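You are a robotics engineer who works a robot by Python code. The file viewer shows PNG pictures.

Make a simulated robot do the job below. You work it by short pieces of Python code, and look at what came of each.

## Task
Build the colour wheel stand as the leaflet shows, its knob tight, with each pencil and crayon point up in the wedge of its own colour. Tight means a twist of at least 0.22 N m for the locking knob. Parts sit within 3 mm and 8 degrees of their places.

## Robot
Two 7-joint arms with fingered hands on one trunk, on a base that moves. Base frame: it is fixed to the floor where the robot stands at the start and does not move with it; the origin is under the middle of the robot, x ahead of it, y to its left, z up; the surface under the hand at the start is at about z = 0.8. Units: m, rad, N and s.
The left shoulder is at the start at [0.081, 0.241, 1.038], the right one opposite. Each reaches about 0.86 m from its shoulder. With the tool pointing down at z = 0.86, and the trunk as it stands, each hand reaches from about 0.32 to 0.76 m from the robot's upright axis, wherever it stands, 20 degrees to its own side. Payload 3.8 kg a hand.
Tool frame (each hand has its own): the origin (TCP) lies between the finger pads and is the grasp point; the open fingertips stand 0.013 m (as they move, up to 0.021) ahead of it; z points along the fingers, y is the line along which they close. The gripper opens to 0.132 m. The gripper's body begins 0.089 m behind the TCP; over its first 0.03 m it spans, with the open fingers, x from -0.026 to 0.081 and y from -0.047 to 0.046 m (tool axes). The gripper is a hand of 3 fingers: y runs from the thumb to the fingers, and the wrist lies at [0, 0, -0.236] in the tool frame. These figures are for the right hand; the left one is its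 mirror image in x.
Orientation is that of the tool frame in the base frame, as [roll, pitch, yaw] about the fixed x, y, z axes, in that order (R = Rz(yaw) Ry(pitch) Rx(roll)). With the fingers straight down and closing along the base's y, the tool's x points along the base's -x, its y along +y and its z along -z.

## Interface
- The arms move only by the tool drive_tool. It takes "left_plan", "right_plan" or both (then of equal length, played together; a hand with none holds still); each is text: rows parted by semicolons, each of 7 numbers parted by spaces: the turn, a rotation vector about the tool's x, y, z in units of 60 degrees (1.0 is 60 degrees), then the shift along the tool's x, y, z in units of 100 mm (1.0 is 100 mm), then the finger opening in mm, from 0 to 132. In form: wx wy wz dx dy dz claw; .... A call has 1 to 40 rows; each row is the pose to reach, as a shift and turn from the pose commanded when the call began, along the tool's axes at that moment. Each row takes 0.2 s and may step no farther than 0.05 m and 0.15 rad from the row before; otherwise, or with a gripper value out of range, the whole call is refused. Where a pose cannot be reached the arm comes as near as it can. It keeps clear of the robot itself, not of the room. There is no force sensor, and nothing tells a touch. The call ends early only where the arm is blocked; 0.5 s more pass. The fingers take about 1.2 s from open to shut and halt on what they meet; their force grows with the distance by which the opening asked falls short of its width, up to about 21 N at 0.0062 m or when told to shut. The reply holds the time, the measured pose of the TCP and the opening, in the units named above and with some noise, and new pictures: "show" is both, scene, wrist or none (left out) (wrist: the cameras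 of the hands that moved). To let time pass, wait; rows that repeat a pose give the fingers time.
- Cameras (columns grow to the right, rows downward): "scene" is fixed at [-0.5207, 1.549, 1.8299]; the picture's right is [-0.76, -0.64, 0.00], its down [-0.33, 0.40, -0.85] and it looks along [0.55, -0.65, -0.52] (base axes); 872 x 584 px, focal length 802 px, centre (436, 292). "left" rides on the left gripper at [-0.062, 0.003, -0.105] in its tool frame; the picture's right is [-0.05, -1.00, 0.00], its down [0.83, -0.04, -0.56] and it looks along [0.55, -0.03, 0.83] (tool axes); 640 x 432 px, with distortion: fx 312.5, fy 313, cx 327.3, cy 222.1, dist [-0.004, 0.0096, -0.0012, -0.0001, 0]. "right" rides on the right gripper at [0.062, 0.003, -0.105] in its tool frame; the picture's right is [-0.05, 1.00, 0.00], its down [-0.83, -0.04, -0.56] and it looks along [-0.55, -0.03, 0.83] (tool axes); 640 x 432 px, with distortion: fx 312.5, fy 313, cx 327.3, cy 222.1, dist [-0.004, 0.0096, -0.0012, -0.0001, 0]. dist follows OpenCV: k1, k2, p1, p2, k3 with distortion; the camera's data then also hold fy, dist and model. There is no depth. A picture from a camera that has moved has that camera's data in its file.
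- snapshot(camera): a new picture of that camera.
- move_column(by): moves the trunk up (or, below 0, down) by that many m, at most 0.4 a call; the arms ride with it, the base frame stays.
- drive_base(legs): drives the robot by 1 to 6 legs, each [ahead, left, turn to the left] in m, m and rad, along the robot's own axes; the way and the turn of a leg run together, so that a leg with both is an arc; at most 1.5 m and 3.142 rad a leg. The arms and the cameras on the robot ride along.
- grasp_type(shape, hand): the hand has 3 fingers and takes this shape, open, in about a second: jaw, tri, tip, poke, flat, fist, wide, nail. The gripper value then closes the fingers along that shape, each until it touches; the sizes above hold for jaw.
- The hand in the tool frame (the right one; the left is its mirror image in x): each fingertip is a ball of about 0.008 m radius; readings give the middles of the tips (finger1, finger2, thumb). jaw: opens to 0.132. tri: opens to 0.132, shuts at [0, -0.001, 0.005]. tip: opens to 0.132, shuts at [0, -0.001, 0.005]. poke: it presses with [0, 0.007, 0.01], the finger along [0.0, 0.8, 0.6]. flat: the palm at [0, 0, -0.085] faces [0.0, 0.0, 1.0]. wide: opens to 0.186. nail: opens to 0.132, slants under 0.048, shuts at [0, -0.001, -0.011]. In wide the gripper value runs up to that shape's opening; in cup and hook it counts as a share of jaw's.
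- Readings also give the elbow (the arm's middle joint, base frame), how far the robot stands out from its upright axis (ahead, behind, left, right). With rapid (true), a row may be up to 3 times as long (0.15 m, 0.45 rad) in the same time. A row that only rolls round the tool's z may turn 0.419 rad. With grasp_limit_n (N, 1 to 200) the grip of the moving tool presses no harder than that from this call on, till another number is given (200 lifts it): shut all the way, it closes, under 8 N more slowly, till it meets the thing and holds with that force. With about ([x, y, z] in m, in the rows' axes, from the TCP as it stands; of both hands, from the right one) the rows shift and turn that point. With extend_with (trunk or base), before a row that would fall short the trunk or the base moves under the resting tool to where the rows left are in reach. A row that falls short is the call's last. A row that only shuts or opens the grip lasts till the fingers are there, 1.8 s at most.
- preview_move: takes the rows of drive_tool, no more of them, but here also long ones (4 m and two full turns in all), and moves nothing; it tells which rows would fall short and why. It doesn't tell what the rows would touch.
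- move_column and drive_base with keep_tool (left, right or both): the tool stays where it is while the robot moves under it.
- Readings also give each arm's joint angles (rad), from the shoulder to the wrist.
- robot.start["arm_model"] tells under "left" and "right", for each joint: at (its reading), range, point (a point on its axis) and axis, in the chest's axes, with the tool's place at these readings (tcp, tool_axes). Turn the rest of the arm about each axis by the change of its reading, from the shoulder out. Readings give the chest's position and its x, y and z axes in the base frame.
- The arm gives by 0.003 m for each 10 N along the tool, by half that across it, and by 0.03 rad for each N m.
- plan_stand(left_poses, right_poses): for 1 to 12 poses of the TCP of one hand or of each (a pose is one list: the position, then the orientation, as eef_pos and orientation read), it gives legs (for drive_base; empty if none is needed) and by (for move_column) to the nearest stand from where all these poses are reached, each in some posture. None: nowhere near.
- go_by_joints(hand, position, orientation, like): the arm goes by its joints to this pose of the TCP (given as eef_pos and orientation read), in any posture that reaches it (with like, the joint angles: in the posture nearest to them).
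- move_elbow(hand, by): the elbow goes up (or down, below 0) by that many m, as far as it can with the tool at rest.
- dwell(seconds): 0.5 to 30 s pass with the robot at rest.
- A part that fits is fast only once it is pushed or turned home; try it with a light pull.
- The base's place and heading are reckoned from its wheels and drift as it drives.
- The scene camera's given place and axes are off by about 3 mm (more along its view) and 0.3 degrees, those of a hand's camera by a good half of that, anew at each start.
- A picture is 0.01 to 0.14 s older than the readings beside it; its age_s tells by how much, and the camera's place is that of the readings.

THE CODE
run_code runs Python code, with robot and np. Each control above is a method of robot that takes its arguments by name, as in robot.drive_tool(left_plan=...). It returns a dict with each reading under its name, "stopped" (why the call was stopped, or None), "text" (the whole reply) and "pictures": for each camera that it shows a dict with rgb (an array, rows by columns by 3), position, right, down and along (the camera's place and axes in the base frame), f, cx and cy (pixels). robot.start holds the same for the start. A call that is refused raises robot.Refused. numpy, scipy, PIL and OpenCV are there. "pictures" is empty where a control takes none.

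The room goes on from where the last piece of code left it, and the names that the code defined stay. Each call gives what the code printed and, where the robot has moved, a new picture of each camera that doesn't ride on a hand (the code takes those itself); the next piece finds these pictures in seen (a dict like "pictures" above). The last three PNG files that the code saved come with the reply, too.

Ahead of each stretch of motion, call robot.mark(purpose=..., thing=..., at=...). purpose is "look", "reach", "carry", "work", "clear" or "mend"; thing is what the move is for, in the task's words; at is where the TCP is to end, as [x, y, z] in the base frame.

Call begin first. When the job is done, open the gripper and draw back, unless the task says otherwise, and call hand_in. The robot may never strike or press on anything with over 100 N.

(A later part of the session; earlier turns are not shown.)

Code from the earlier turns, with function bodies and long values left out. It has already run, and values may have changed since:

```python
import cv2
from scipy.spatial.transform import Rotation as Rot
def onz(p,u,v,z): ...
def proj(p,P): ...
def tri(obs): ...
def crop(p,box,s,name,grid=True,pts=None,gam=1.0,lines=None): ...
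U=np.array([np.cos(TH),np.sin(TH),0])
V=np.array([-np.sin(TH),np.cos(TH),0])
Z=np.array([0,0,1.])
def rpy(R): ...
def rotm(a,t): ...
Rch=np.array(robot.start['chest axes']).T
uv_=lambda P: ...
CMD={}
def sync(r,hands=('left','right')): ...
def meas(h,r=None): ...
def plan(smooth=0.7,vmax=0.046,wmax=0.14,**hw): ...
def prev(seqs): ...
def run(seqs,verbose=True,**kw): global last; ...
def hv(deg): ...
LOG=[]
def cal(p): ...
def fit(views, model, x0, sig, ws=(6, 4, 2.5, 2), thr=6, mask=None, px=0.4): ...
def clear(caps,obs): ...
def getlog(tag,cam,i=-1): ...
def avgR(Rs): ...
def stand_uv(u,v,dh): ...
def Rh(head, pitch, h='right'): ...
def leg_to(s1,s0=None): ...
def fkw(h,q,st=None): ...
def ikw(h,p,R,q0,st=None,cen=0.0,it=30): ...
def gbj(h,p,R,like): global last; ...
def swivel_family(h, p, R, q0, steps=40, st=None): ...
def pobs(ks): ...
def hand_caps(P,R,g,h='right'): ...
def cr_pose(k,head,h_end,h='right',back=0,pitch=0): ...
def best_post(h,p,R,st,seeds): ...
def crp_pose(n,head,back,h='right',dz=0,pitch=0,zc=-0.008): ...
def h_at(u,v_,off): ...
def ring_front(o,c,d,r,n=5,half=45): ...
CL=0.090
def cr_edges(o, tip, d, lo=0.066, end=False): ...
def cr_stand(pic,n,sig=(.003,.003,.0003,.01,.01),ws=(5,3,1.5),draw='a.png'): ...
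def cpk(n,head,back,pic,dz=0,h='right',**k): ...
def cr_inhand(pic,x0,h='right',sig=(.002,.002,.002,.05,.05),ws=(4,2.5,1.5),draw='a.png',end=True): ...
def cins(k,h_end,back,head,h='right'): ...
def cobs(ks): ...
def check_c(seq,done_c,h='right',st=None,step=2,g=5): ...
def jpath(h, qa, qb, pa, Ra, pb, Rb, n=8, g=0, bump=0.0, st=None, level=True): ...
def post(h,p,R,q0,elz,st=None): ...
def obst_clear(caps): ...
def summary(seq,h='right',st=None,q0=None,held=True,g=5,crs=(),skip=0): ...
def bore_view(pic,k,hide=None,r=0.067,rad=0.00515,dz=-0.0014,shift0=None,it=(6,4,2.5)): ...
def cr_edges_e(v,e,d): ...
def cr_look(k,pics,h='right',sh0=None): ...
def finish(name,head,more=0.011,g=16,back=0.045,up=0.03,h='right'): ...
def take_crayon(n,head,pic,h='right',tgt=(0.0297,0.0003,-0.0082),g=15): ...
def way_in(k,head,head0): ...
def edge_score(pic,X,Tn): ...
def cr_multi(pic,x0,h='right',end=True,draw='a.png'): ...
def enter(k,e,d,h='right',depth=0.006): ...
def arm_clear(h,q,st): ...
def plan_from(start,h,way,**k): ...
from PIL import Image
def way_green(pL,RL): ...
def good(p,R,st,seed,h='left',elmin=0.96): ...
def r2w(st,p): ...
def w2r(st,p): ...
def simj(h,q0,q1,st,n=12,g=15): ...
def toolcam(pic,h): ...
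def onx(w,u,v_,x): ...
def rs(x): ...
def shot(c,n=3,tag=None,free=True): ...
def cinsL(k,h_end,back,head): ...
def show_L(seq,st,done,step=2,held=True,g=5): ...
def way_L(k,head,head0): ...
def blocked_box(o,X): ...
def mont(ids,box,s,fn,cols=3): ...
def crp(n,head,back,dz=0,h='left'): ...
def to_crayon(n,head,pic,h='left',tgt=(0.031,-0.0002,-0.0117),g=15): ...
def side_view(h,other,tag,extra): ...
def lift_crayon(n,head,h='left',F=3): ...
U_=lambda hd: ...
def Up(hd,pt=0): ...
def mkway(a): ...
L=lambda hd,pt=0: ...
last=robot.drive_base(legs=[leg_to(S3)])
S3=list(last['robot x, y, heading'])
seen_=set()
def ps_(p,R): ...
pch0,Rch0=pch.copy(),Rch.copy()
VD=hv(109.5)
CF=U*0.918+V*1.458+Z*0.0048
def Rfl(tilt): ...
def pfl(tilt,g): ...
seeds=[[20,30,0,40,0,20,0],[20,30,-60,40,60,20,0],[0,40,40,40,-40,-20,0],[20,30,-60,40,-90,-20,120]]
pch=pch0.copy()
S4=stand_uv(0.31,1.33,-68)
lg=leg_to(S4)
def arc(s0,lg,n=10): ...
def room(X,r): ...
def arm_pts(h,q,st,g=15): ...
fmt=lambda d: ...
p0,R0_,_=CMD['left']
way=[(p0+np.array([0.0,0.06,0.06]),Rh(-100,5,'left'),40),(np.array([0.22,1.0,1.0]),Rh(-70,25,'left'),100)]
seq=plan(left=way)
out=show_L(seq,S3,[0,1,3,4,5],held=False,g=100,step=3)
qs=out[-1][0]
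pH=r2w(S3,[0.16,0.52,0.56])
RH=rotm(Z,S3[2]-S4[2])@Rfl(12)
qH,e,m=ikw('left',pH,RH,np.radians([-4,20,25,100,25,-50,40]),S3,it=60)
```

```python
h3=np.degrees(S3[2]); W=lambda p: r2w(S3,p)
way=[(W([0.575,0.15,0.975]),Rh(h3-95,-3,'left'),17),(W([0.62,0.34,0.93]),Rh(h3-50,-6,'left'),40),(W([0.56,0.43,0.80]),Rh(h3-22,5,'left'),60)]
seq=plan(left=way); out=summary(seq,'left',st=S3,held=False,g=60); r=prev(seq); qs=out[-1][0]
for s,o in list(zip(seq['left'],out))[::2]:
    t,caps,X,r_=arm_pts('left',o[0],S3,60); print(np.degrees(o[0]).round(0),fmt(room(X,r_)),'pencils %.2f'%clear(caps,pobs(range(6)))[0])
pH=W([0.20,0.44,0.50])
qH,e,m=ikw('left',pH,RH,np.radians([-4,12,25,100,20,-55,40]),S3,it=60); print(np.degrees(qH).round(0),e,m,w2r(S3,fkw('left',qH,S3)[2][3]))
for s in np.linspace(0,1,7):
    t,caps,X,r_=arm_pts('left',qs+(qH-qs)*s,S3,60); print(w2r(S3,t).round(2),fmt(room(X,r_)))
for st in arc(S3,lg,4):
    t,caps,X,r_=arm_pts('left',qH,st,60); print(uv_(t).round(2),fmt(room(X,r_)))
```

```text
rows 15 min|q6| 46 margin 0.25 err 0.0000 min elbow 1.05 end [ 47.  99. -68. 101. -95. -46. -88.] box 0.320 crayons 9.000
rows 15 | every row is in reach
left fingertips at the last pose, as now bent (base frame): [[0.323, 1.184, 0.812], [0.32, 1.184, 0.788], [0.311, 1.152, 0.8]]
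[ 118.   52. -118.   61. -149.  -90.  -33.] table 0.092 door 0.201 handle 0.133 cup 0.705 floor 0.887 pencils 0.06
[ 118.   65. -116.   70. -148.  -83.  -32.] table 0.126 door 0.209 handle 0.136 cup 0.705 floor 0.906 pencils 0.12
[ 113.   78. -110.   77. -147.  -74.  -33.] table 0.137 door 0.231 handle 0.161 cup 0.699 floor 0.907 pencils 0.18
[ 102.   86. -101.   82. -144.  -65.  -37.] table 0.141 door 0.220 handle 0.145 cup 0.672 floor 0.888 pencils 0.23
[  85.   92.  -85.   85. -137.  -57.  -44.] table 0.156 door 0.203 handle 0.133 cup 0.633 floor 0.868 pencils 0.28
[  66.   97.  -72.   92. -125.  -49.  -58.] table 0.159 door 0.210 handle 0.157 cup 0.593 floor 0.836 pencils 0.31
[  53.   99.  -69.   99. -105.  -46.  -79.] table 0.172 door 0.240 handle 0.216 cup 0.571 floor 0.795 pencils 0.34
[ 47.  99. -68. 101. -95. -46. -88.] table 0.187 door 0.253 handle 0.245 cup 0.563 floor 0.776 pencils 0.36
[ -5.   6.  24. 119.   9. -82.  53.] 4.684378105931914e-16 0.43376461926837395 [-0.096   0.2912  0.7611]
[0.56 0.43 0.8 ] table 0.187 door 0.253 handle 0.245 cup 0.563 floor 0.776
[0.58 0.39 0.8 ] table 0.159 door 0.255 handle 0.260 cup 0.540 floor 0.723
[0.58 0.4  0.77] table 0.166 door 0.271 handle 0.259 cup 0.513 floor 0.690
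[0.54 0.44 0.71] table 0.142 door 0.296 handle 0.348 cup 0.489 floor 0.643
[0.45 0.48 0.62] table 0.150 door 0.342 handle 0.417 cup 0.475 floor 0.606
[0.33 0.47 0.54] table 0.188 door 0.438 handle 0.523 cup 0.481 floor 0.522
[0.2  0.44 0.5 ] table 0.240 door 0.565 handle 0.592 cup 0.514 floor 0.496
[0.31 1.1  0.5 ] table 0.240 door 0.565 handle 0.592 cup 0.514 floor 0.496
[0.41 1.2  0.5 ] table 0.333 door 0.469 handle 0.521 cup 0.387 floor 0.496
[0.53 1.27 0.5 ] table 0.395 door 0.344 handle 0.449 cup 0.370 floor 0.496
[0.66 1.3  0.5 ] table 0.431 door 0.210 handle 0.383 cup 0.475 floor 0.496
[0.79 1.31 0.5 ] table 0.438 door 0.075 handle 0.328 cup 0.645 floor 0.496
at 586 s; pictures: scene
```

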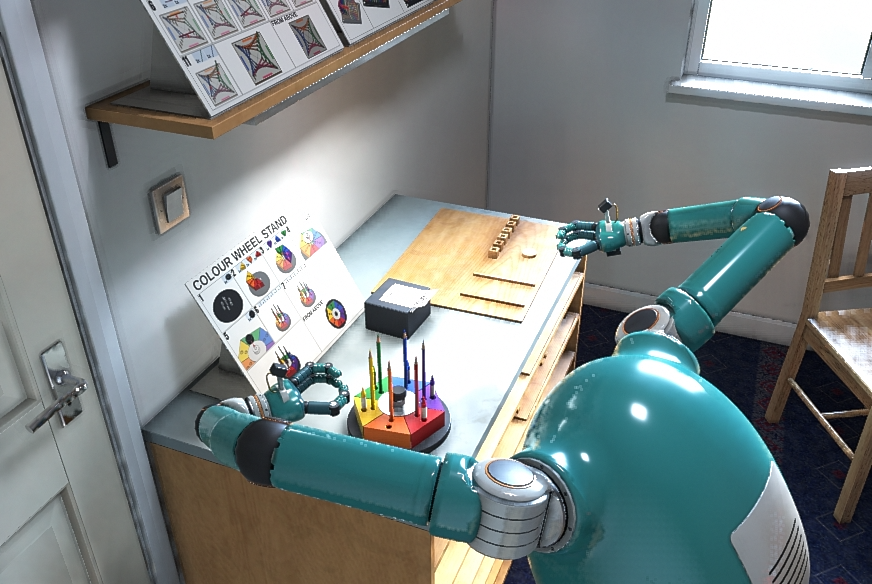

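```python
pH=W([0.15,0.425,0.50]); q0_,e,m=ikw('left',pH,RH,qH,S3,it=60)
fam=swivel_family('left',pH,RH,q0_,steps=15,st=S3); qH=min(fam,key=lambda o:abs(w2r(S3,o[1])[1]-0.40))[0]; print(np.degrees(qH).round(0),w2r(S3,fkw('left',qH,S3)[2][3]))
robot.mark(purpose='mend',thing='orange crayon',at=[float(x) for x in CF])
run(seq); qs=np.array(last['left_joint angles']); ok=True
for s in np.linspace(0,1,7):
    t,caps,X,r_=arm_pts('left',qs+(qH-qs)*s,S3,60); rm=room(X,r_); ok&=min(rm.values())>0.08; print(w2r(S3,t).round(2),fmt(rm))
t,caps,X,r_=arm_pts('left',qH,S4,60); print('at S4',fmt(room(X,r_)))
if ok:
    try: gbj('left',pH,RH,qH); print(last['stands out'],w2r(S3,last['left_elbow']))
    except robot.Refused as ex: print('refused',ex)
pl=shot('left',4,'fold'); Image.fromarray((255*(pl['rgb']/255.)**0.7).astype(np.uint8)).save('a.png')
```

```text
[-19.  30.   4. 123.  15. -71.  82.] [-0.1428  0.4015  0.8439]
left t=589.5 pos [0.3276 1.1657 0.7996] err mm [ 0.5 -0.2 -0.4] rot deg [ 0.14 -0.14 -0.18] grip 0.0596 q [  91.   98. -120.  101.  -91.  -56.  -89.]
[0.56 0.43 0.8 ] table 0.189 door 0.256 handle 0.247 cup 0.608 floor 0.776
[0.57 0.37 0.75] table 0.134 door 0.273 handle 0.295 cup 0.612 floor 0.686
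[0.55 0.33 0.68] table 0.111 door 0.310 handle 0.329 cup 0.585 floor 0.617
[0.5  0.32 0.61] table 0.074 door 0.360 handle 0.440 cup 0.534 floor 0.577
[0.41 0.34 0.54] table 0.105 door 0.423 handle 0.520 cup 0.471 floor 0.530
[0.29 0.38 0.5 ] table 0.132 door 0.501 handle 0.592 cup 0.415 floor 0.484
[0.15 0.43 0.5 ] table 0.246 door 0.617 handle 0.640 cup 0.396 floor 0.496
at S4 table 0.479 door 0.106 handle 0.368 cup 0.708 floor 0.496
at 589 s; pictures: scene, a.png
```

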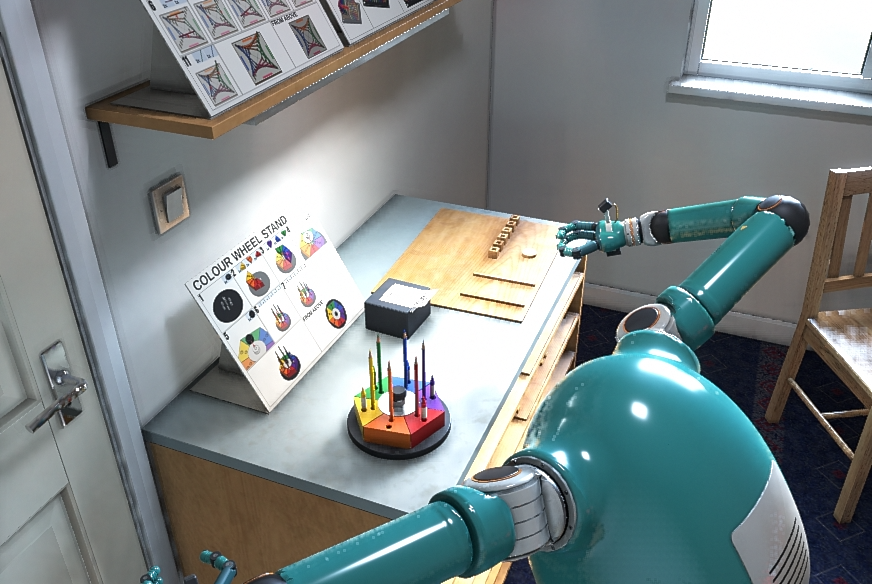

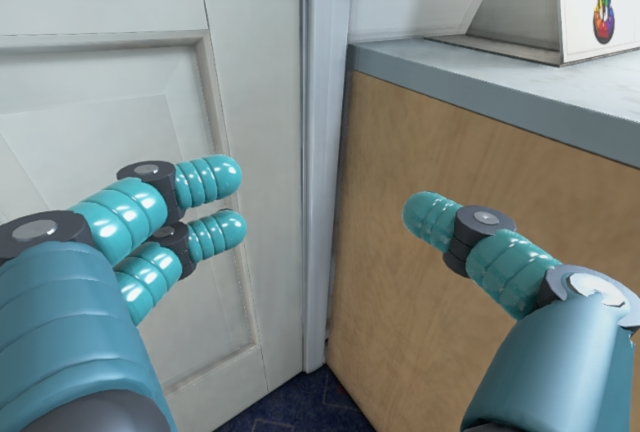

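```python
seq=plan(left=[(W([0.44,0.52,0.66]),Rh(h3-18,38,'left'),60)]); out=summary(seq,'left',st=S3,held=False,g=60); r=prev(seq); qs=out[-1][0]
for s in np.linspace(0,1,7):
    t,caps,X,r_=arm_pts('left',qs+(qH-qs)*s,S3,60); rm=room(X,r_); print(w2r(S3,t).round(2),np.degrees(qs+(qH-qs)*s).round(0),fmt(rm))
```

```text
rows 7 min|q6| 30 margin 0.63 err 0.0000 min elbow 1.07 end [  45.  104.  -81.   99. -103.  -30.  -79.] box 0.664 crayons 9.000
rows 7 | every row is in reach
left fingertips at the last pose, as now bent (base frame): [[0.214, 1.281, 0.671], [0.199, 1.284, 0.652], [0.188, 1.208, 0.662]]
[0.44 0.52 0.66] [  45.  104.  -81.   99. -103.  -30.  -79.] table 0.282 door 0.342 handle 0.393 cup 0.558 floor 0.650
[0.47 0.44 0.64] [ 34.  92. -67. 103. -83. -37. -52.] table 0.218 door 0.365 handle 0.416 cup 0.529 floor 0.588
[0.47 0.4  0.62] [ 23.  79. -53. 107. -64. -44. -25.] table 0.204 door 0.359 handle 0.412 cup 0.490 floor 0.562
[0.44 0.41 0.59] [ 13.  67. -39. 111. -44. -50.   1.] table 0.173 door 0.400 handle 0.488 cup 0.447 floor 0.555
[0.36 0.43 0.54] [  2.  54. -24. 115. -24. -57.  28.] table 0.189 door 0.444 handle 0.539 cup 0.410 floor 0.529
[0.26 0.44 0.51] [ -9.  42. -10. 119.  -5. -64.  55.] table 0.189 door 0.515 handle 0.602 cup 0.389 floor 0.488
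[0.15 0.42 0.5 ] [-19.  30.   4. 123.  15. -71.  82.] table 0.246 door 0.617 handle 0.640 cup 0.396 floor 0.496
at 589 s; pictures: scene
```

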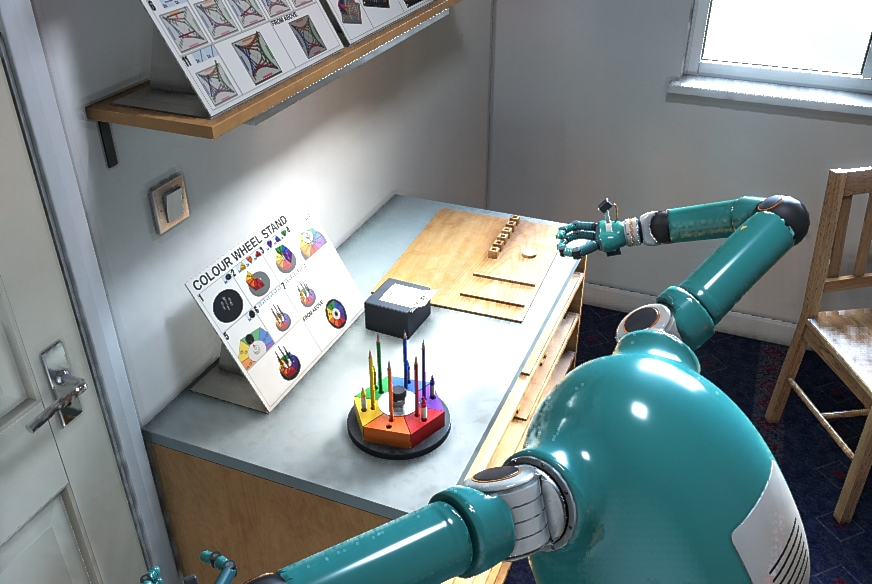

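```python
run(seq); qs=np.array(last['left_joint angles']); worst=9
for s in np.linspace(0,1,9):
    t,caps,X,r_=arm_pts('left',qs+(qH-qs)*s,S3,60); worst=min(worst,min(room(X,r_).values()))
print('worst',worst)
if worst>0.09:
    try: gbj('left',pH,RH,qH); print(last['stands out'],w2r(S3,last['left_elbow']))
    except robot.Refused as ex: print('refused',ex)
pl=shot('left',4,'fold'); Image.fromarray((255*(pl['rgb']/255.)**0.7).astype(np.uint8)).save('a.png')
```

```text
left t=591.2 pos [0.199  1.2461 0.6592] err mm [-1.1  0.4 -0.8] rot deg [-0.11 -0.06 -0.2 ] grip 0.0596 q [  83.  103. -125.   98. -100.  -36.  -80.]
worst 0.08344534046305581
at 591 s; pictures: scene, a.png
```

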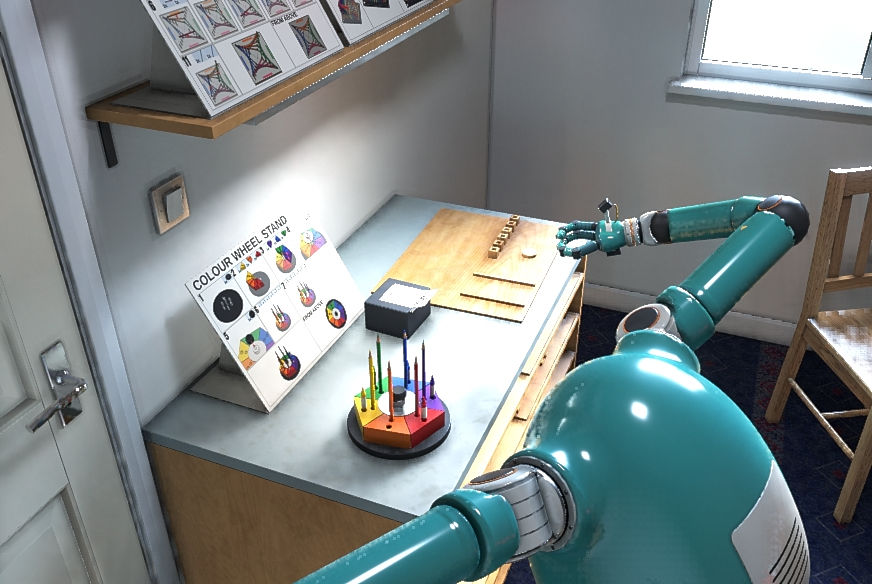

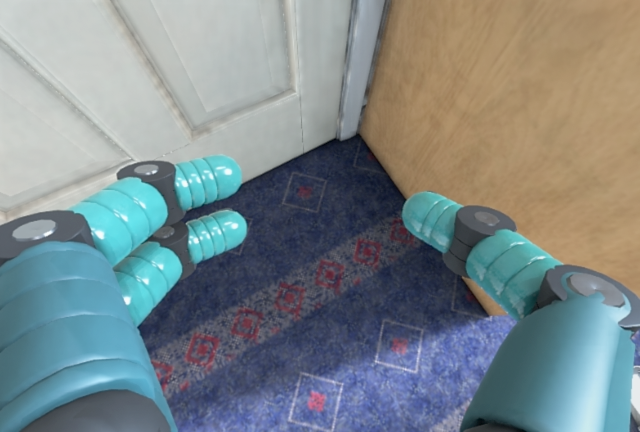

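```python
try: gbj('left',pH,RH,qH); print(last['stands out'],w2r(S3,last['left_elbow']))
except robot.Refused as ex: print('refused',ex)
pl=shot('left',4,'fold'); Image.fromarray((255*(pl['rgb']/255.)**0.7).astype(np.uint8)).save('a.png')
```

```text
left t=595.6 pos [-0.0804  1.1263  0.4995] err mm [ 0.7 -0.7 -0.5] rot deg [-0.17 -0.01  0.11] grip 0.0599 q [-20.  30.   4. 123.  15. -70.  81.]
[0.457, 0.28, 0.494, 0.686] [-0.1439  0.3986  0.8446]
at 596 s; pictures: scene, a.png
```

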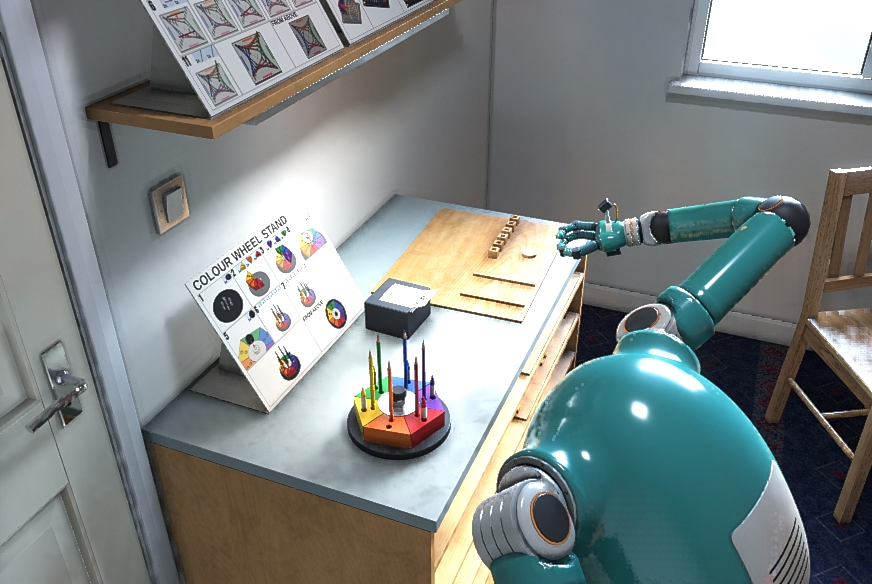

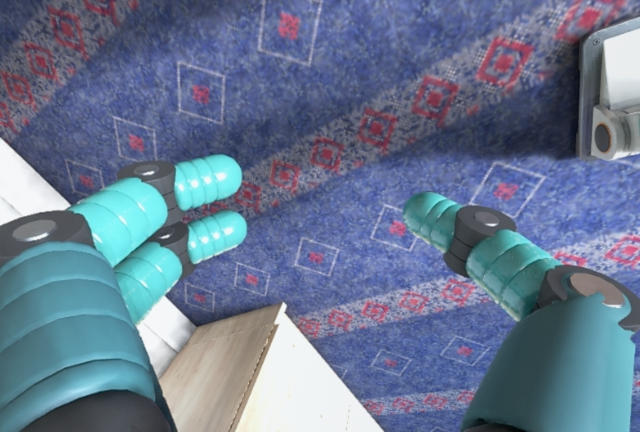

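```python
print('cupboard corner',uv_(onz(cal(pl),285,303,0.06)).round(2))
last=robot.drive_base(legs=[leg_to(S4)]); print(last['stopped'],last['robot x, y, heading'],S4); sync(last)
S4=list(last['robot x, y, heading']); print(uv_(np.r_[S4[:2],0]),last['stands out'],uv_(np.array(last['left_eef_pos'])))
pl=shot('left',5,'door'); pr=shot('right',4,'door')
Image.fromarray((255*(pl['rgb']/255.)**0.7).astype(np.uint8)).resize((1280,864),Image.BICUBIC).save('a.png'); Image.fromarray(pr['rgb']).save('b.png')
```

```text
cupboard corner [-0.14  1.56  0.06]
None [-0.096, 1.3647, -0.878] [np.float64(-0.09953273467758822), np.float64(1.3620180743028343), np.float64(-0.8848819307611251)]
[0.3142 1.3315 0.    ] [0.457, 0.28, 0.493, 0.687] [0.7632 1.3556 0.4998]
at 602 s; pictures: scene, a.png, b.png
```

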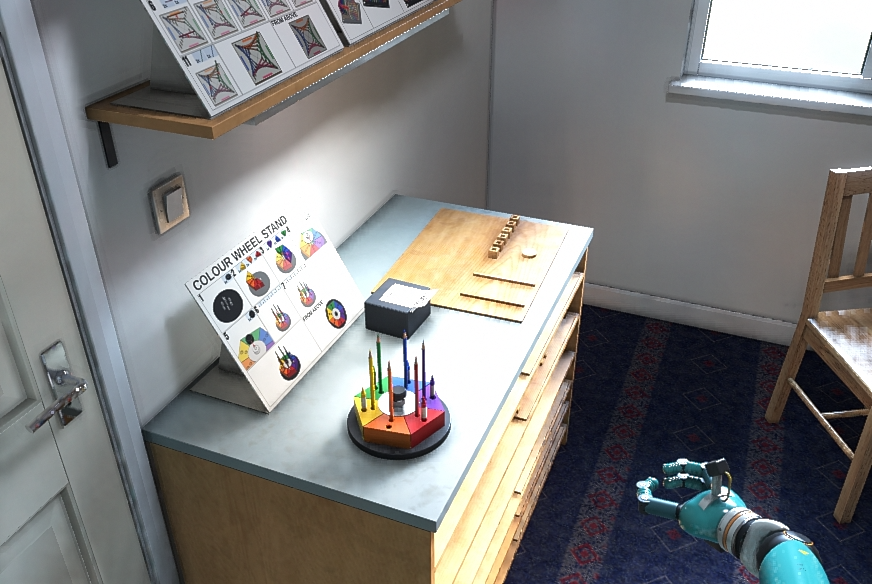

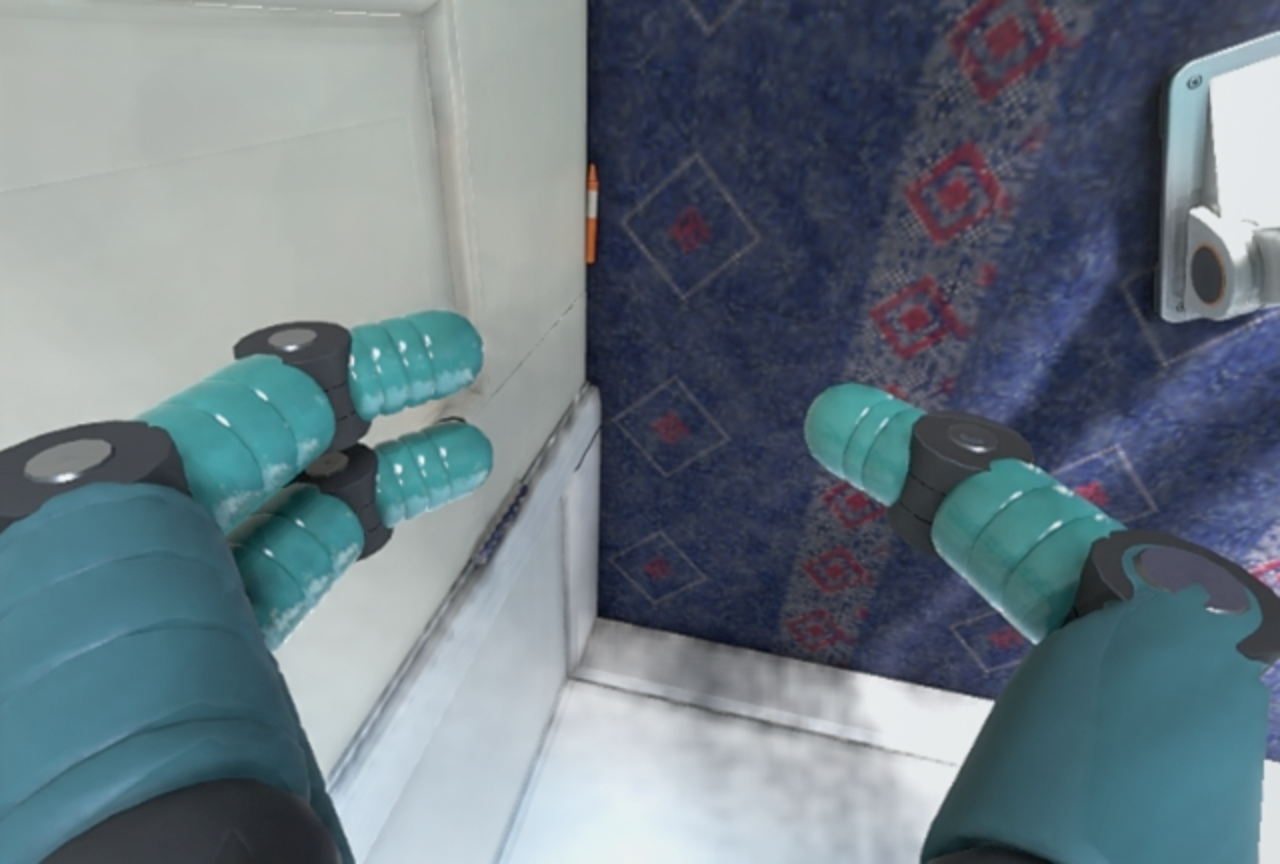

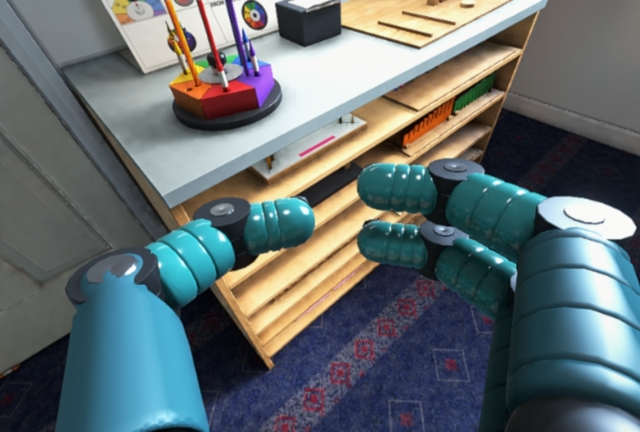

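```python
v=cal(pl); A,B=onz(v,296.3,82,0.005),onz(v,295.3,131.5,0.005); print(uv_(A).round(4),uv_(B).round(4),np.linalg.norm(A-B))
D0,D1=onz(v,293.5,0,0.006),onz(v,292.7,190,0.006); print('door',uv_(D0).round(4),uv_(D1).round(4),np.degrees(np.arctan2(*(D1-D0)[1::-1])))
last=robot.move_column(by=-0.32); print(last['text']); sync(last)
pl=shot('left',5,'door2'); Image.fromarray((255*(pl['rgb']/255.)**0.7).astype(np.uint8)).resize((1280,864),Image.BICUBIC).save('a.png')
```

```text
[0.9205 1.4109 0.005 ] [0.9193 1.5033 0.005 ] 0.09245217424431612
door [0.9292 1.2883 0.006 ] [0.9206 1.6367 0.006 ] 108.71576255792455
clock: 606.5
left_eef_pos: [0.3255, 1.5234, 0.1801]
left_orientation: [2.937, -0.005, 1.915]
left_grip_width: 0.0599
left_shape: nail
left_fingertips: [[-0.0122, 0.0379, -0.0033], [0.0119, 0.0377, -0.0029], [-0.0002, -0.0382, -0.0043]]
left_joint angles: [-0.239, 0.199, 0.309, 2.189, 0.258, -1.1, 1.103]
left_elbow: [0.0622, 1.6619, 0.5488]
right_eef_pos: [-0.1981, 0.6673, 0.6182]
right_orientation: [-2.962, -1.174, -0.563]
right_grip_width: 0.0141
right_shape: nail
right_fingertips: [[0.0119, 0.0139, -0.0112], [-0.0123, 0.0153, -0.0095], [0.0004, -0.016, -0.0124]]
right_joint angles: [1.29, 2.555, -1.597, 1.902, 0.888, 1.052, 2.4]
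right_elbow: [-0.3806, 0.9536, 0.9228]
trunk travel left (down, up): [-0.03, 0.452]
robot x, y, heading: [-0.096, 1.3649, -0.878]
stands out: [0.496, 0.298, 0.494, 0.691]
chest position: [-0.0162, 1.2657, 0.7304]
chest axes: [[0.4302, -0.5207, -0.7374], [0.771, 0.6369, 0.0001], [0.4696, -0.5686, 0.6754]]
the right hand was carried 0.036 m aside
at 607 s; pictures: scene, a.png
```

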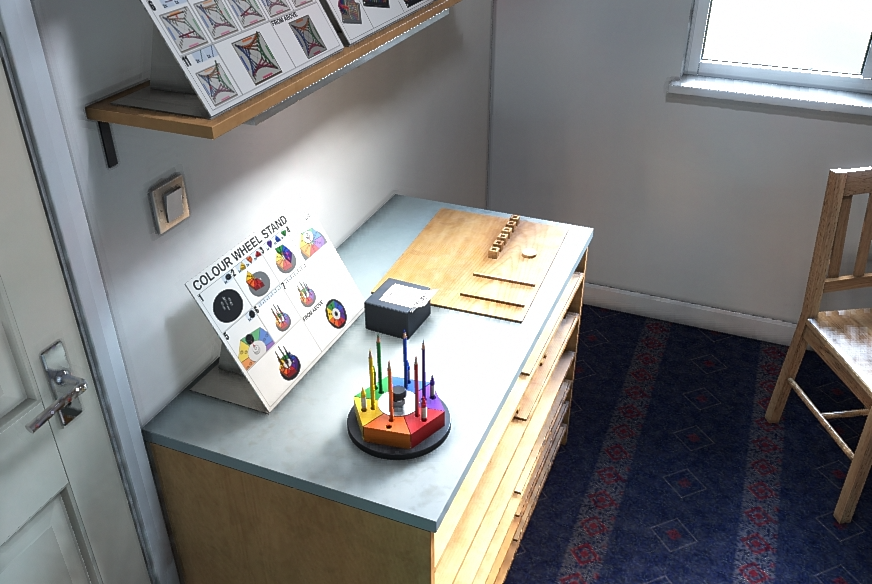

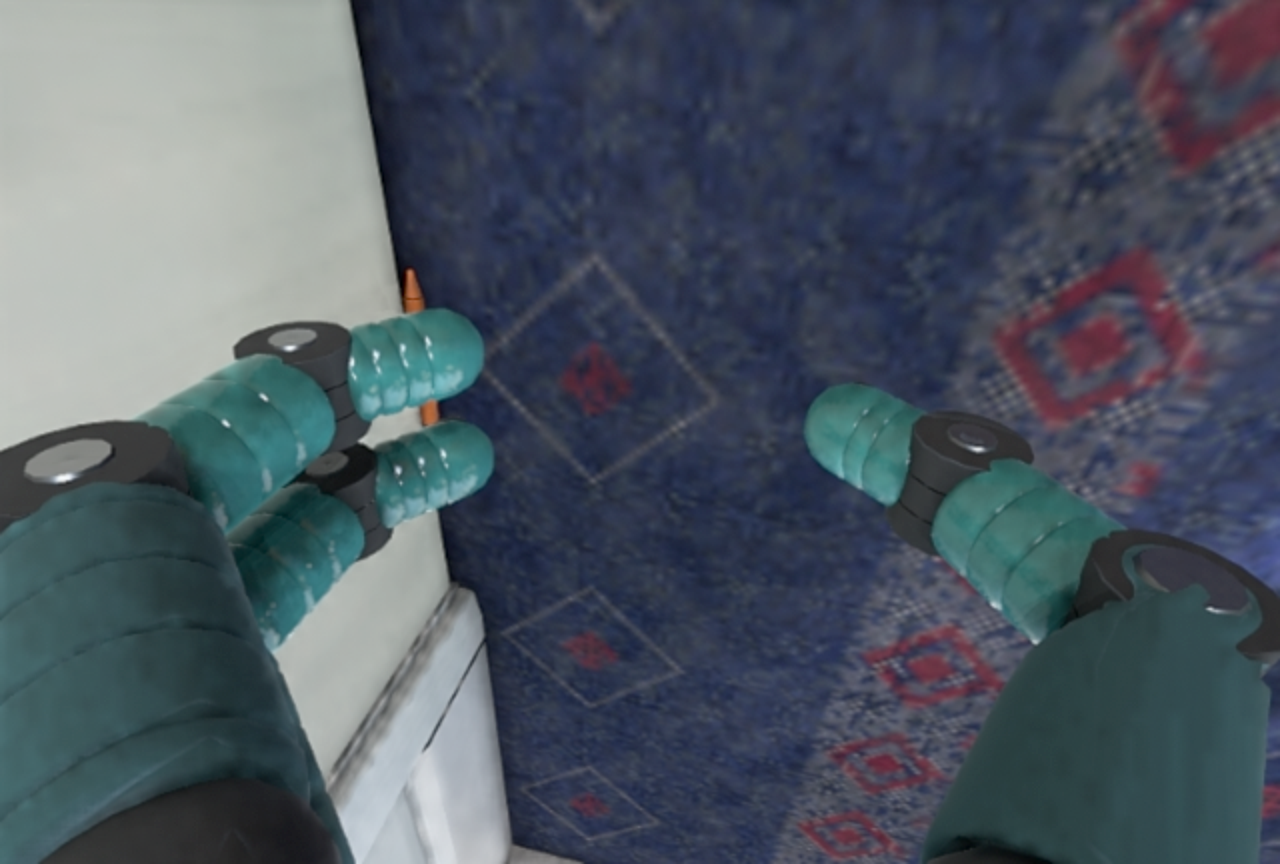

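```python
def set_chest():
    global pch,Rch
    st=last['robot x, y, heading']; Rb=rotm(Z,st[2]); pch=Rb.T@(np.array(last['chest position'])-[st[0],st[1],0]); Rch=avgR([Rb.T@np.array(last['chest axes']).T])
set_chest(); print(pch, fkw('left',np.array(last['left_joint angles']),S4)[0]-last['left_eef_pos'])
pA_=getlog('door','left'); vA,vB=cal(pA_),cal(pl)
im=dict(pA_); im['rgb']=(255*(pA_['rgb']/255.)**0.6).astype(np.uint8); crop(im,(270,72,330,142),14,'a.png')
im=dict(pl); im['rgb']=(255*(pl['rgb']/255.)**0.6).astype(np.uint8); crop(im,(170,110,260,230),9,'b.png')
for nm,a,b in (('tip',(296.3,82),(205,134.5)),('diamond top',(349,77),(298.5,128)),('diamond bottom',(343,149),(297.5,241.5)),('diamond right',(380,119),(359,201))):
    X,res_=tri([(vA,*a),(vB,*b)]); print(nm,uv_(X).round(4),np.round(res_,1).tolist())
```

```text
[ 0.1273 -0.002   0.7304] [ 0.0014 -0.0034  0.0005]
tip [0.9207 1.4107 0.0046] [[-0.1, -0.1], [0.1, 0.2]]
diamond top [ 0.8251  1.3911 -0.0004] [[-0.2, -0.2], [0.3, 0.3]]
diamond bottom [0.8198 1.5236 0.0034] [[-0.3, -0.2], [0.6, 0.3]]
diamond right [0.7571 1.4545 0.0041] [[-0.1, -0.0], [0.2, 0.0]]
at 607 s; pictures: a.png, b.png
```

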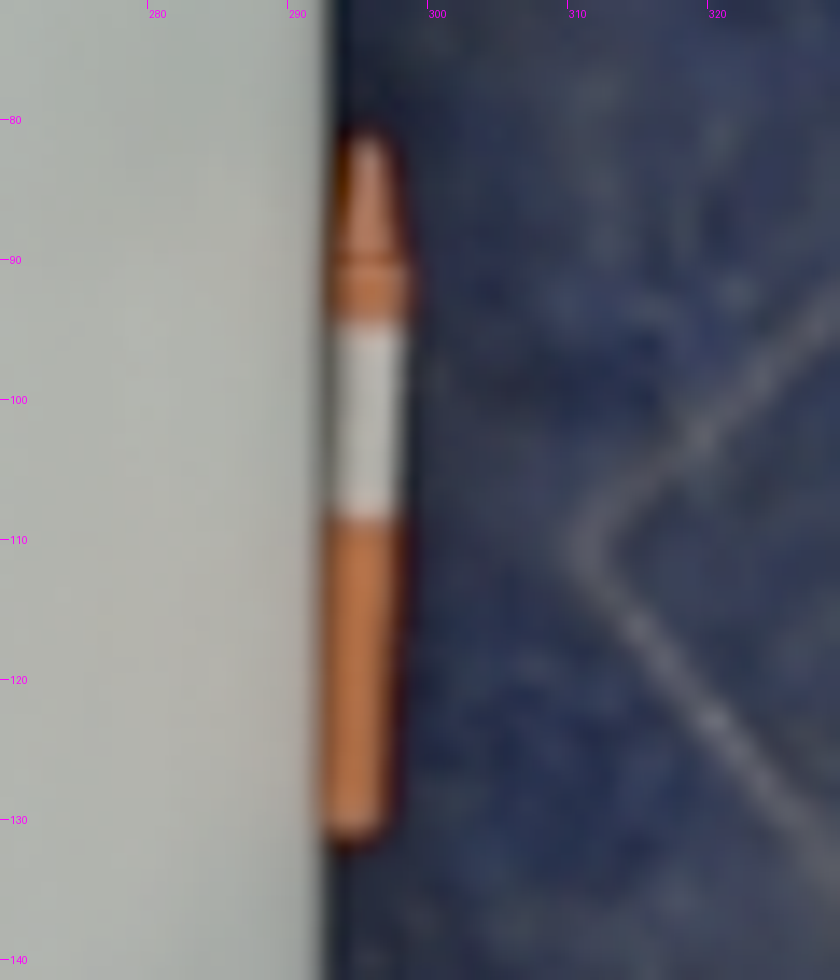

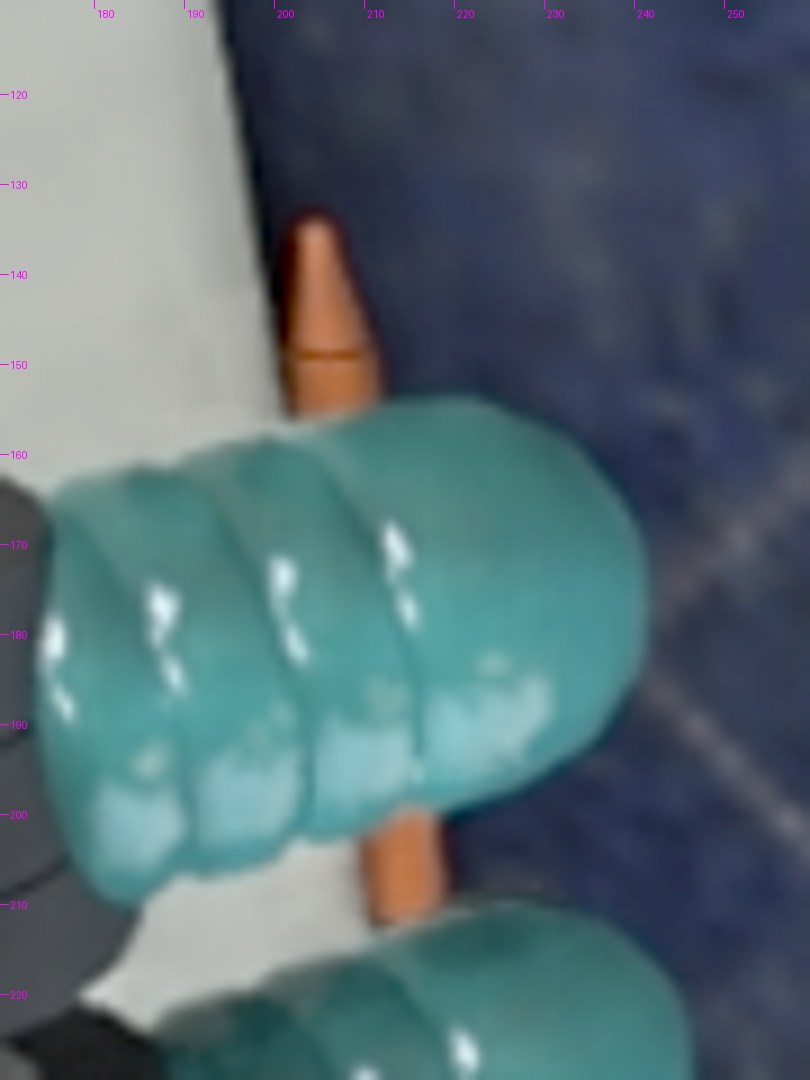

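```python
UD=hv(18.5); VD=hv(108.5); CF=U*0.920+V*1.462+Z*0.0048
def Rfl(tilt): return Rot.from_rotvec(VD*np.radians(-tilt)).as_matrix()@Rh(-71.5,90,'left')
def ball(du,z,tilt=1.5):
    R=Rfl(tilt); return np.r_[(CF-UD*du)[:2],z]-R@[0,0.074,0.005],R
seq=plan(left=[(*ball(0.04,0.09,4),125,0.04),(*ball(0.018,0.036),132,0.022)])
out=summary(seq,'left',st=S4,held=False,g=132); r=prev(seq)
for o in out[::2]+out[-1:]:
    t,caps,X,r_=arm_pts('left',o[0],S4,132); print(uv_(t).round(3),np.degrees(o[0]).round(0),uv_(o[3]).round(2))
if 'every row' in r['text']:
    run(seq); print(uv_(np.array(last['left_elbow'])),np.array(last['left_fingertips']))
    pl=shot('left',6,'door3'); im=dict(pl); im['rgb']=(255*(pl['rgb']/255.)**0.6).astype(np.uint8); Image.fromarray(im['rgb']).resize((1280,864),Image.BICUBIC).save('a.png')
```

```text
rows 9 min|q6| 34 margin 0.34 err 0.0000 min elbow 0.53 end [ -4.  33.  10.  76.  53. -34.  41.] box 0.965 crayons 9.000
rows 9 | every row is in reach
left fingertips at the last pose, as now bent (base frame): [[0.398, 1.639, 0.043], [0.39, 1.661, 0.043], [0.321, 1.625, 0.041]]
[0.766 1.363 0.175] [-15.  14.  17. 124.  16. -61.  65.] [0.57 1.57 0.55]
[0.784 1.406 0.137] [-15.  20.  16. 111.  26. -50.  61.] [0.6  1.58 0.56]
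[0.805 1.451 0.092] [-13.  27.  14.  94.  40. -40.  52.] [0.64 1.57 0.56]
[0.821 1.46  0.055] [ -7.  31.  11.  82.  49. -36.  45.] [0.67 1.55 0.54]
[0.828 1.46  0.039] [ -4.  33.  10.  76.  53. -34.  41.] [0.68 1.54 0.53]
[0.828 1.46  0.039] [ -4.  33.  10.  76.  53. -34.  41.] [0.68 1.54 0.53]
left t=608.6 pos [0.3593 1.6392 0.0376] err mm [ 3.  -1.  -1.5] rot deg [-0.06 -0.53  0.08] grip 0.1316 q [ -3.  28.  15.  76.  51. -37.  37.]
[0.6625 1.5386 0.5182] [[-0.0128  0.0739  0.0057]
 [ 0.012   0.0741  0.0046]
 [ 0.     -0.0748  0.0055]]
at 609 s; pictures: scene, a.png
```

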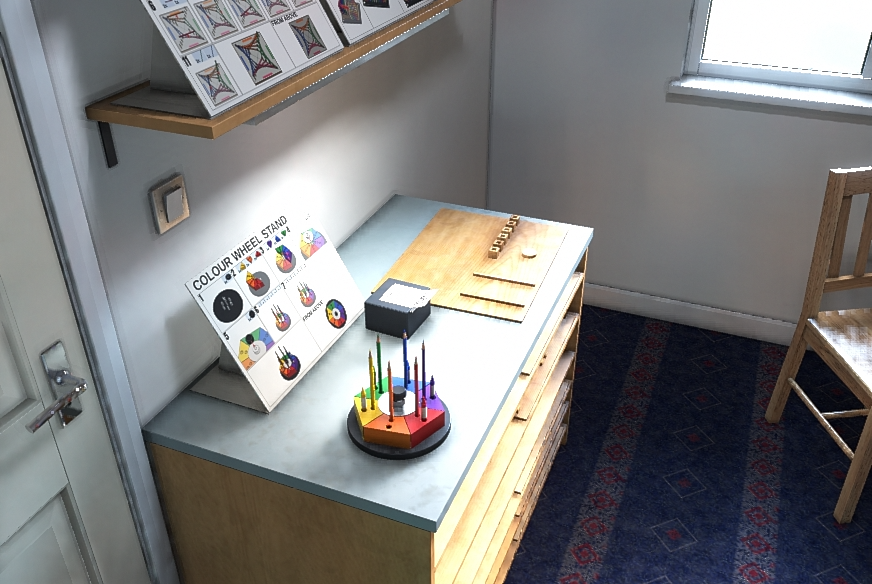

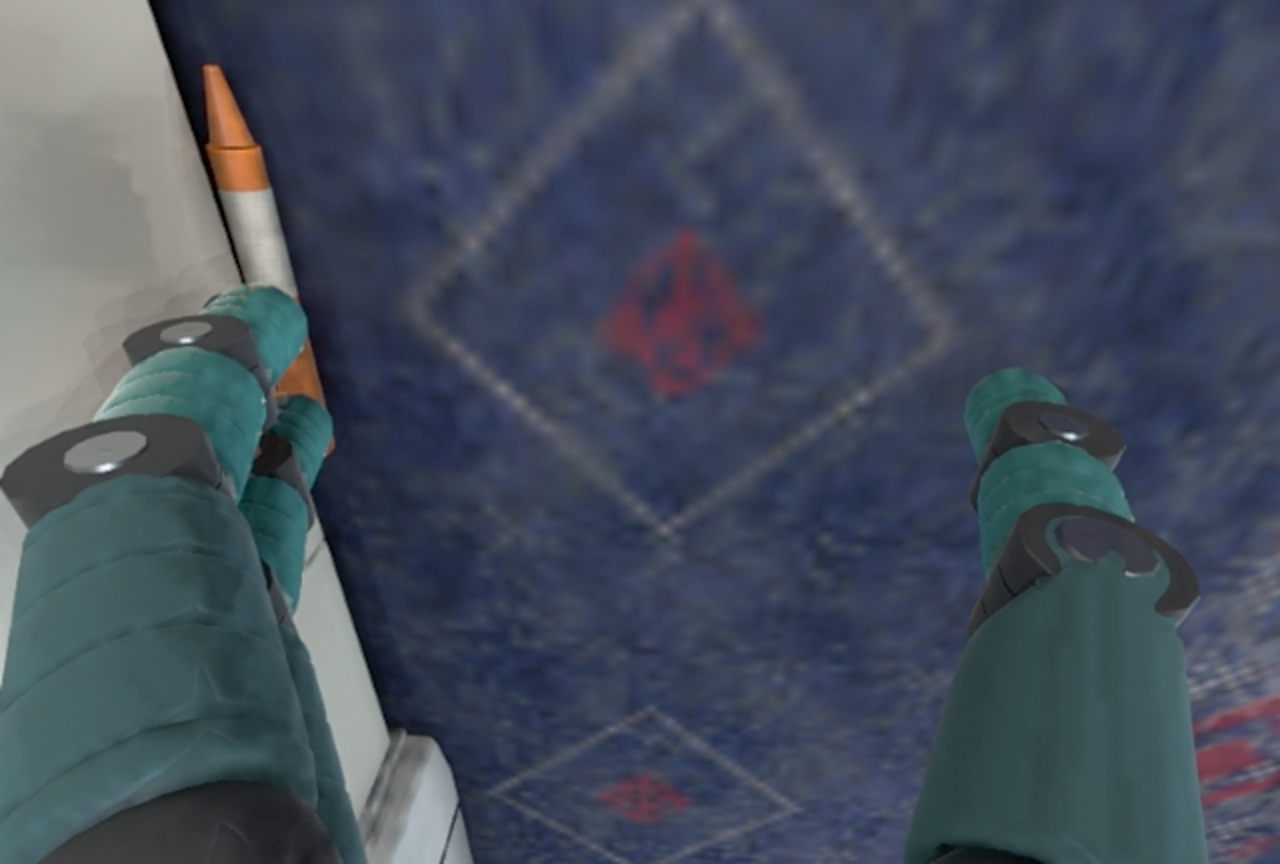

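```python
def teal_mask(pic,dil=5):
    a=pic['rgb'].astype(np.float32); m=(a[...,1]>a[...,0]*1.35+4)&(a[...,1]>a[...,2]*0.93); return cv2.dilate(m.astype(np.uint8),np.ones((dil,dil),np.uint8))>0
def cr_floor(pic,t0,d0,sig=(.003,.003,.003,.05,.003),ws=(6,4,2.5,1.5),draw='a.png',end=True,h='left',box=None):
    v=dict(cal(pic)); v.pop('st',None); o=v['position']; TM=teal_mask(pic); az0=np.arctan2(d0[1],d0[0])
    def ad(x): d=np.array([np.cos(az0+x[3]),np.sin(az0+x[3]),x[4]]); return t0+x[:3],d/np.linalg.norm(d)
    def mk(k,X,x):
        uv=proj(v,X).round().astype(int); return ~TM[np.clip(uv[:,1],0,431),np.clip(uv[:,0],0,639)]
    x,inf=fit([v],lambda x,k,xr: cr_edges(o,*ad(x),0.087,end),np.zeros(5),sig,ws=ws,thr=2,mask=mk); t,d=ad(x)
    P,R=meas(h,pic['st']); print('tip',uv_(t).round(4),'az %.2f'%np.degrees(az0+x[3]),'slope %.2f'%np.degrees(x[4]),inf['n'],inf['rms'],'| in tool: tip',(R.T@(t-P)*1e3).round(1),'end',(R.T@(t-d*CL-P)*1e3).round(1))
    if draw:
        uv=proj(v,cr_edges(o,t,d,0.087,end)[0]); lo,hi=uv.min(0).astype(int)-25,uv.max(0).astype(int)+25; im=dict(pic); im['rgb']=(255*(pic['rgb']/255.)**0.6).astype(np.uint8)
        crop(im,box or (max(lo[0],0),max(lo[1],0),min(hi[0],640),min(hi[1],432)),4,draw,pts=uv[inf['M'][0][2]])
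    return t,d
v=cal(pl); t0=onz(v,105.5,33,0.0048); e0=onz(v,157,226,0.0048); print(uv_(t0),uv_(e0),np.linalg.norm(t0-e0))
tF,dF=cr_floor(pl,t0,-VD)
P,R=meas('left',pl['st']); print('balls',[uv_(P+R@np.array(t)).round(4) for t in ([-0.012,0.074,0.005],[0.012,0.074,0.005],[0,-0.075,0.004])], P-CMD['left'][0])
w=toolcam(pl,'left'); im=dict(pl); im['rgb']=(255*(pl['rgb']/255.)**0.6).astype(np.uint8)
def sil(w,c,r,n=24):
    a=c-w['position']; a/=np.linalg.norm(a); b=np.cross(a,[1,0,0]); b/=np.linalg.norm(b); c2=np.cross(a,b); return proj(w,np.array([c+r*(b*np.cos(s)+c2*np.sin(s)) for s in np.linspace(0,2*np.pi,n,endpoint=False)]))
crop(im,(50,120,200,260),7,'b.png',pts=np.vstack([sil(w,np.array(t),0.008) for t in ([-0.012,0.074,0.005],[0.012,0.074,0.005])]))
```

```text
[0.9199 1.4104 0.0048] [0.9211 1.502  0.0048] 0.09162533722607027
tip [0.9204 1.4103 0.0043] az -72.78 slope -0.01 44 0.16 | in tool: tip [-50.5  89.   37.3] end [39.5 91.1 37.1]
balls [array([0.9036, 1.4485, 0.0359]), array([0.903 , 1.4725, 0.0359]), array([0.7544, 1.4572, 0.0321])] [ 0.0016 -0.0008 -0.0005]
at 609 s; pictures: a.png, b.png
```

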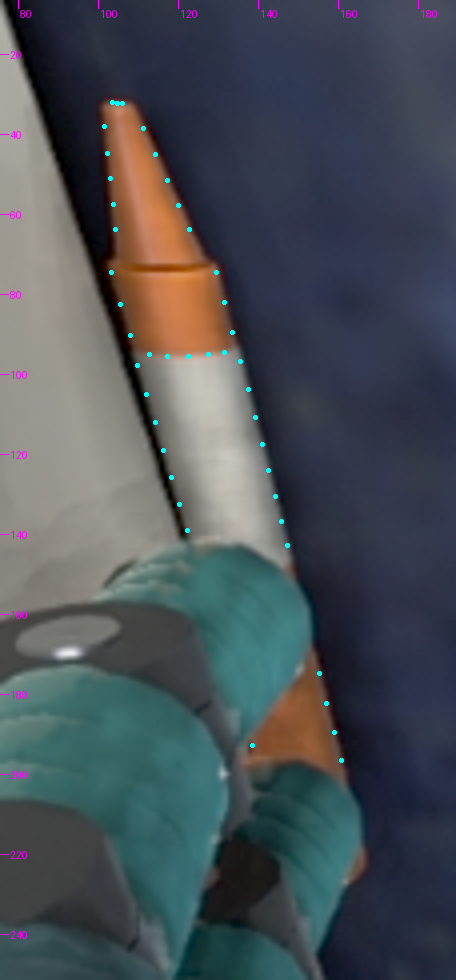

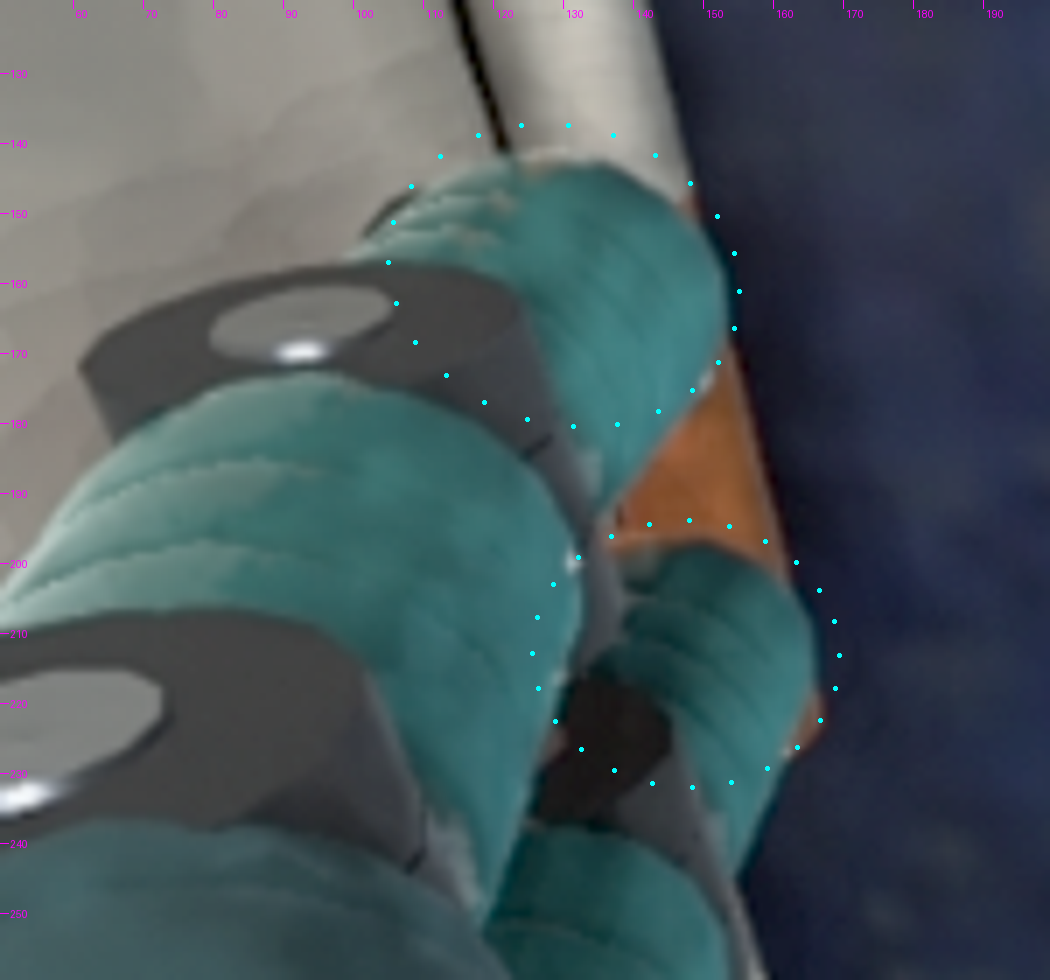

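```python
for nm,pts,x in (('dip',((92.5,166),(61,171),(70,163),(80,159.5),(110,158),(123,165),(66,181)),-0.0212),('pip',((52,226),(1,241),(8,227),(25,214),(50,208),(100,212),(111,240)),-0.0222)):
    print(nm,[tuple((onx(w,*p,x)[1:]*1e3).round(1)) for p in pts])
print('nail',(onx(w,102,152,-0.016)*1e3).round(1),(onx(w,108,147,-0.016)*1e3).round(1))
print('door edge',[ (R.T@(onz(v,*p,0.006)-P)*1e3).round(1).tolist() for p in ((76.5,0),(102,80),(119.5,141),(170,300),(193,364))])
crop(im,(0,130,170,280),7,'b.png')
```

```text
dip [(np.float64(68.5), np.float64(-21.8)), (np.float64(74.5), np.float64(-26.0)), (np.float64(75.7), np.float64(-20.6)), (np.float64(74.7), np.float64(-17.8)), (np.float64(67.1), np.float64(-15.6)), (np.float64(60.8), np.float64(-20.2)), (np.float64(69.3), np.float64(-31.7))]
pip [(np.float64(57.1), np.float64(-53.3)), (np.float64(62.5), np.float64(-58.7)), (np.float64(65.0), np.float64(-54.2)), (np.float64(65.5), np.float64(-49.3)), (np.float64(62.4), np.float64(-46.6)), (np.float64(51.0), np.float64(-47.3)), (np.float64(43.1), np.float64(-57.2))]
nail [-16.  81.   1.] [-16.   81.7   6. ]
door edge [[-60.3, 94.7, 35.8], [-33.3, 95.2, 35.7], [-7.2, 96.3, 35.7], [99.5, 97.3, 35.4], [171.4, 95.8, 35.1]]
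at 609 s; pictures: b.png
```

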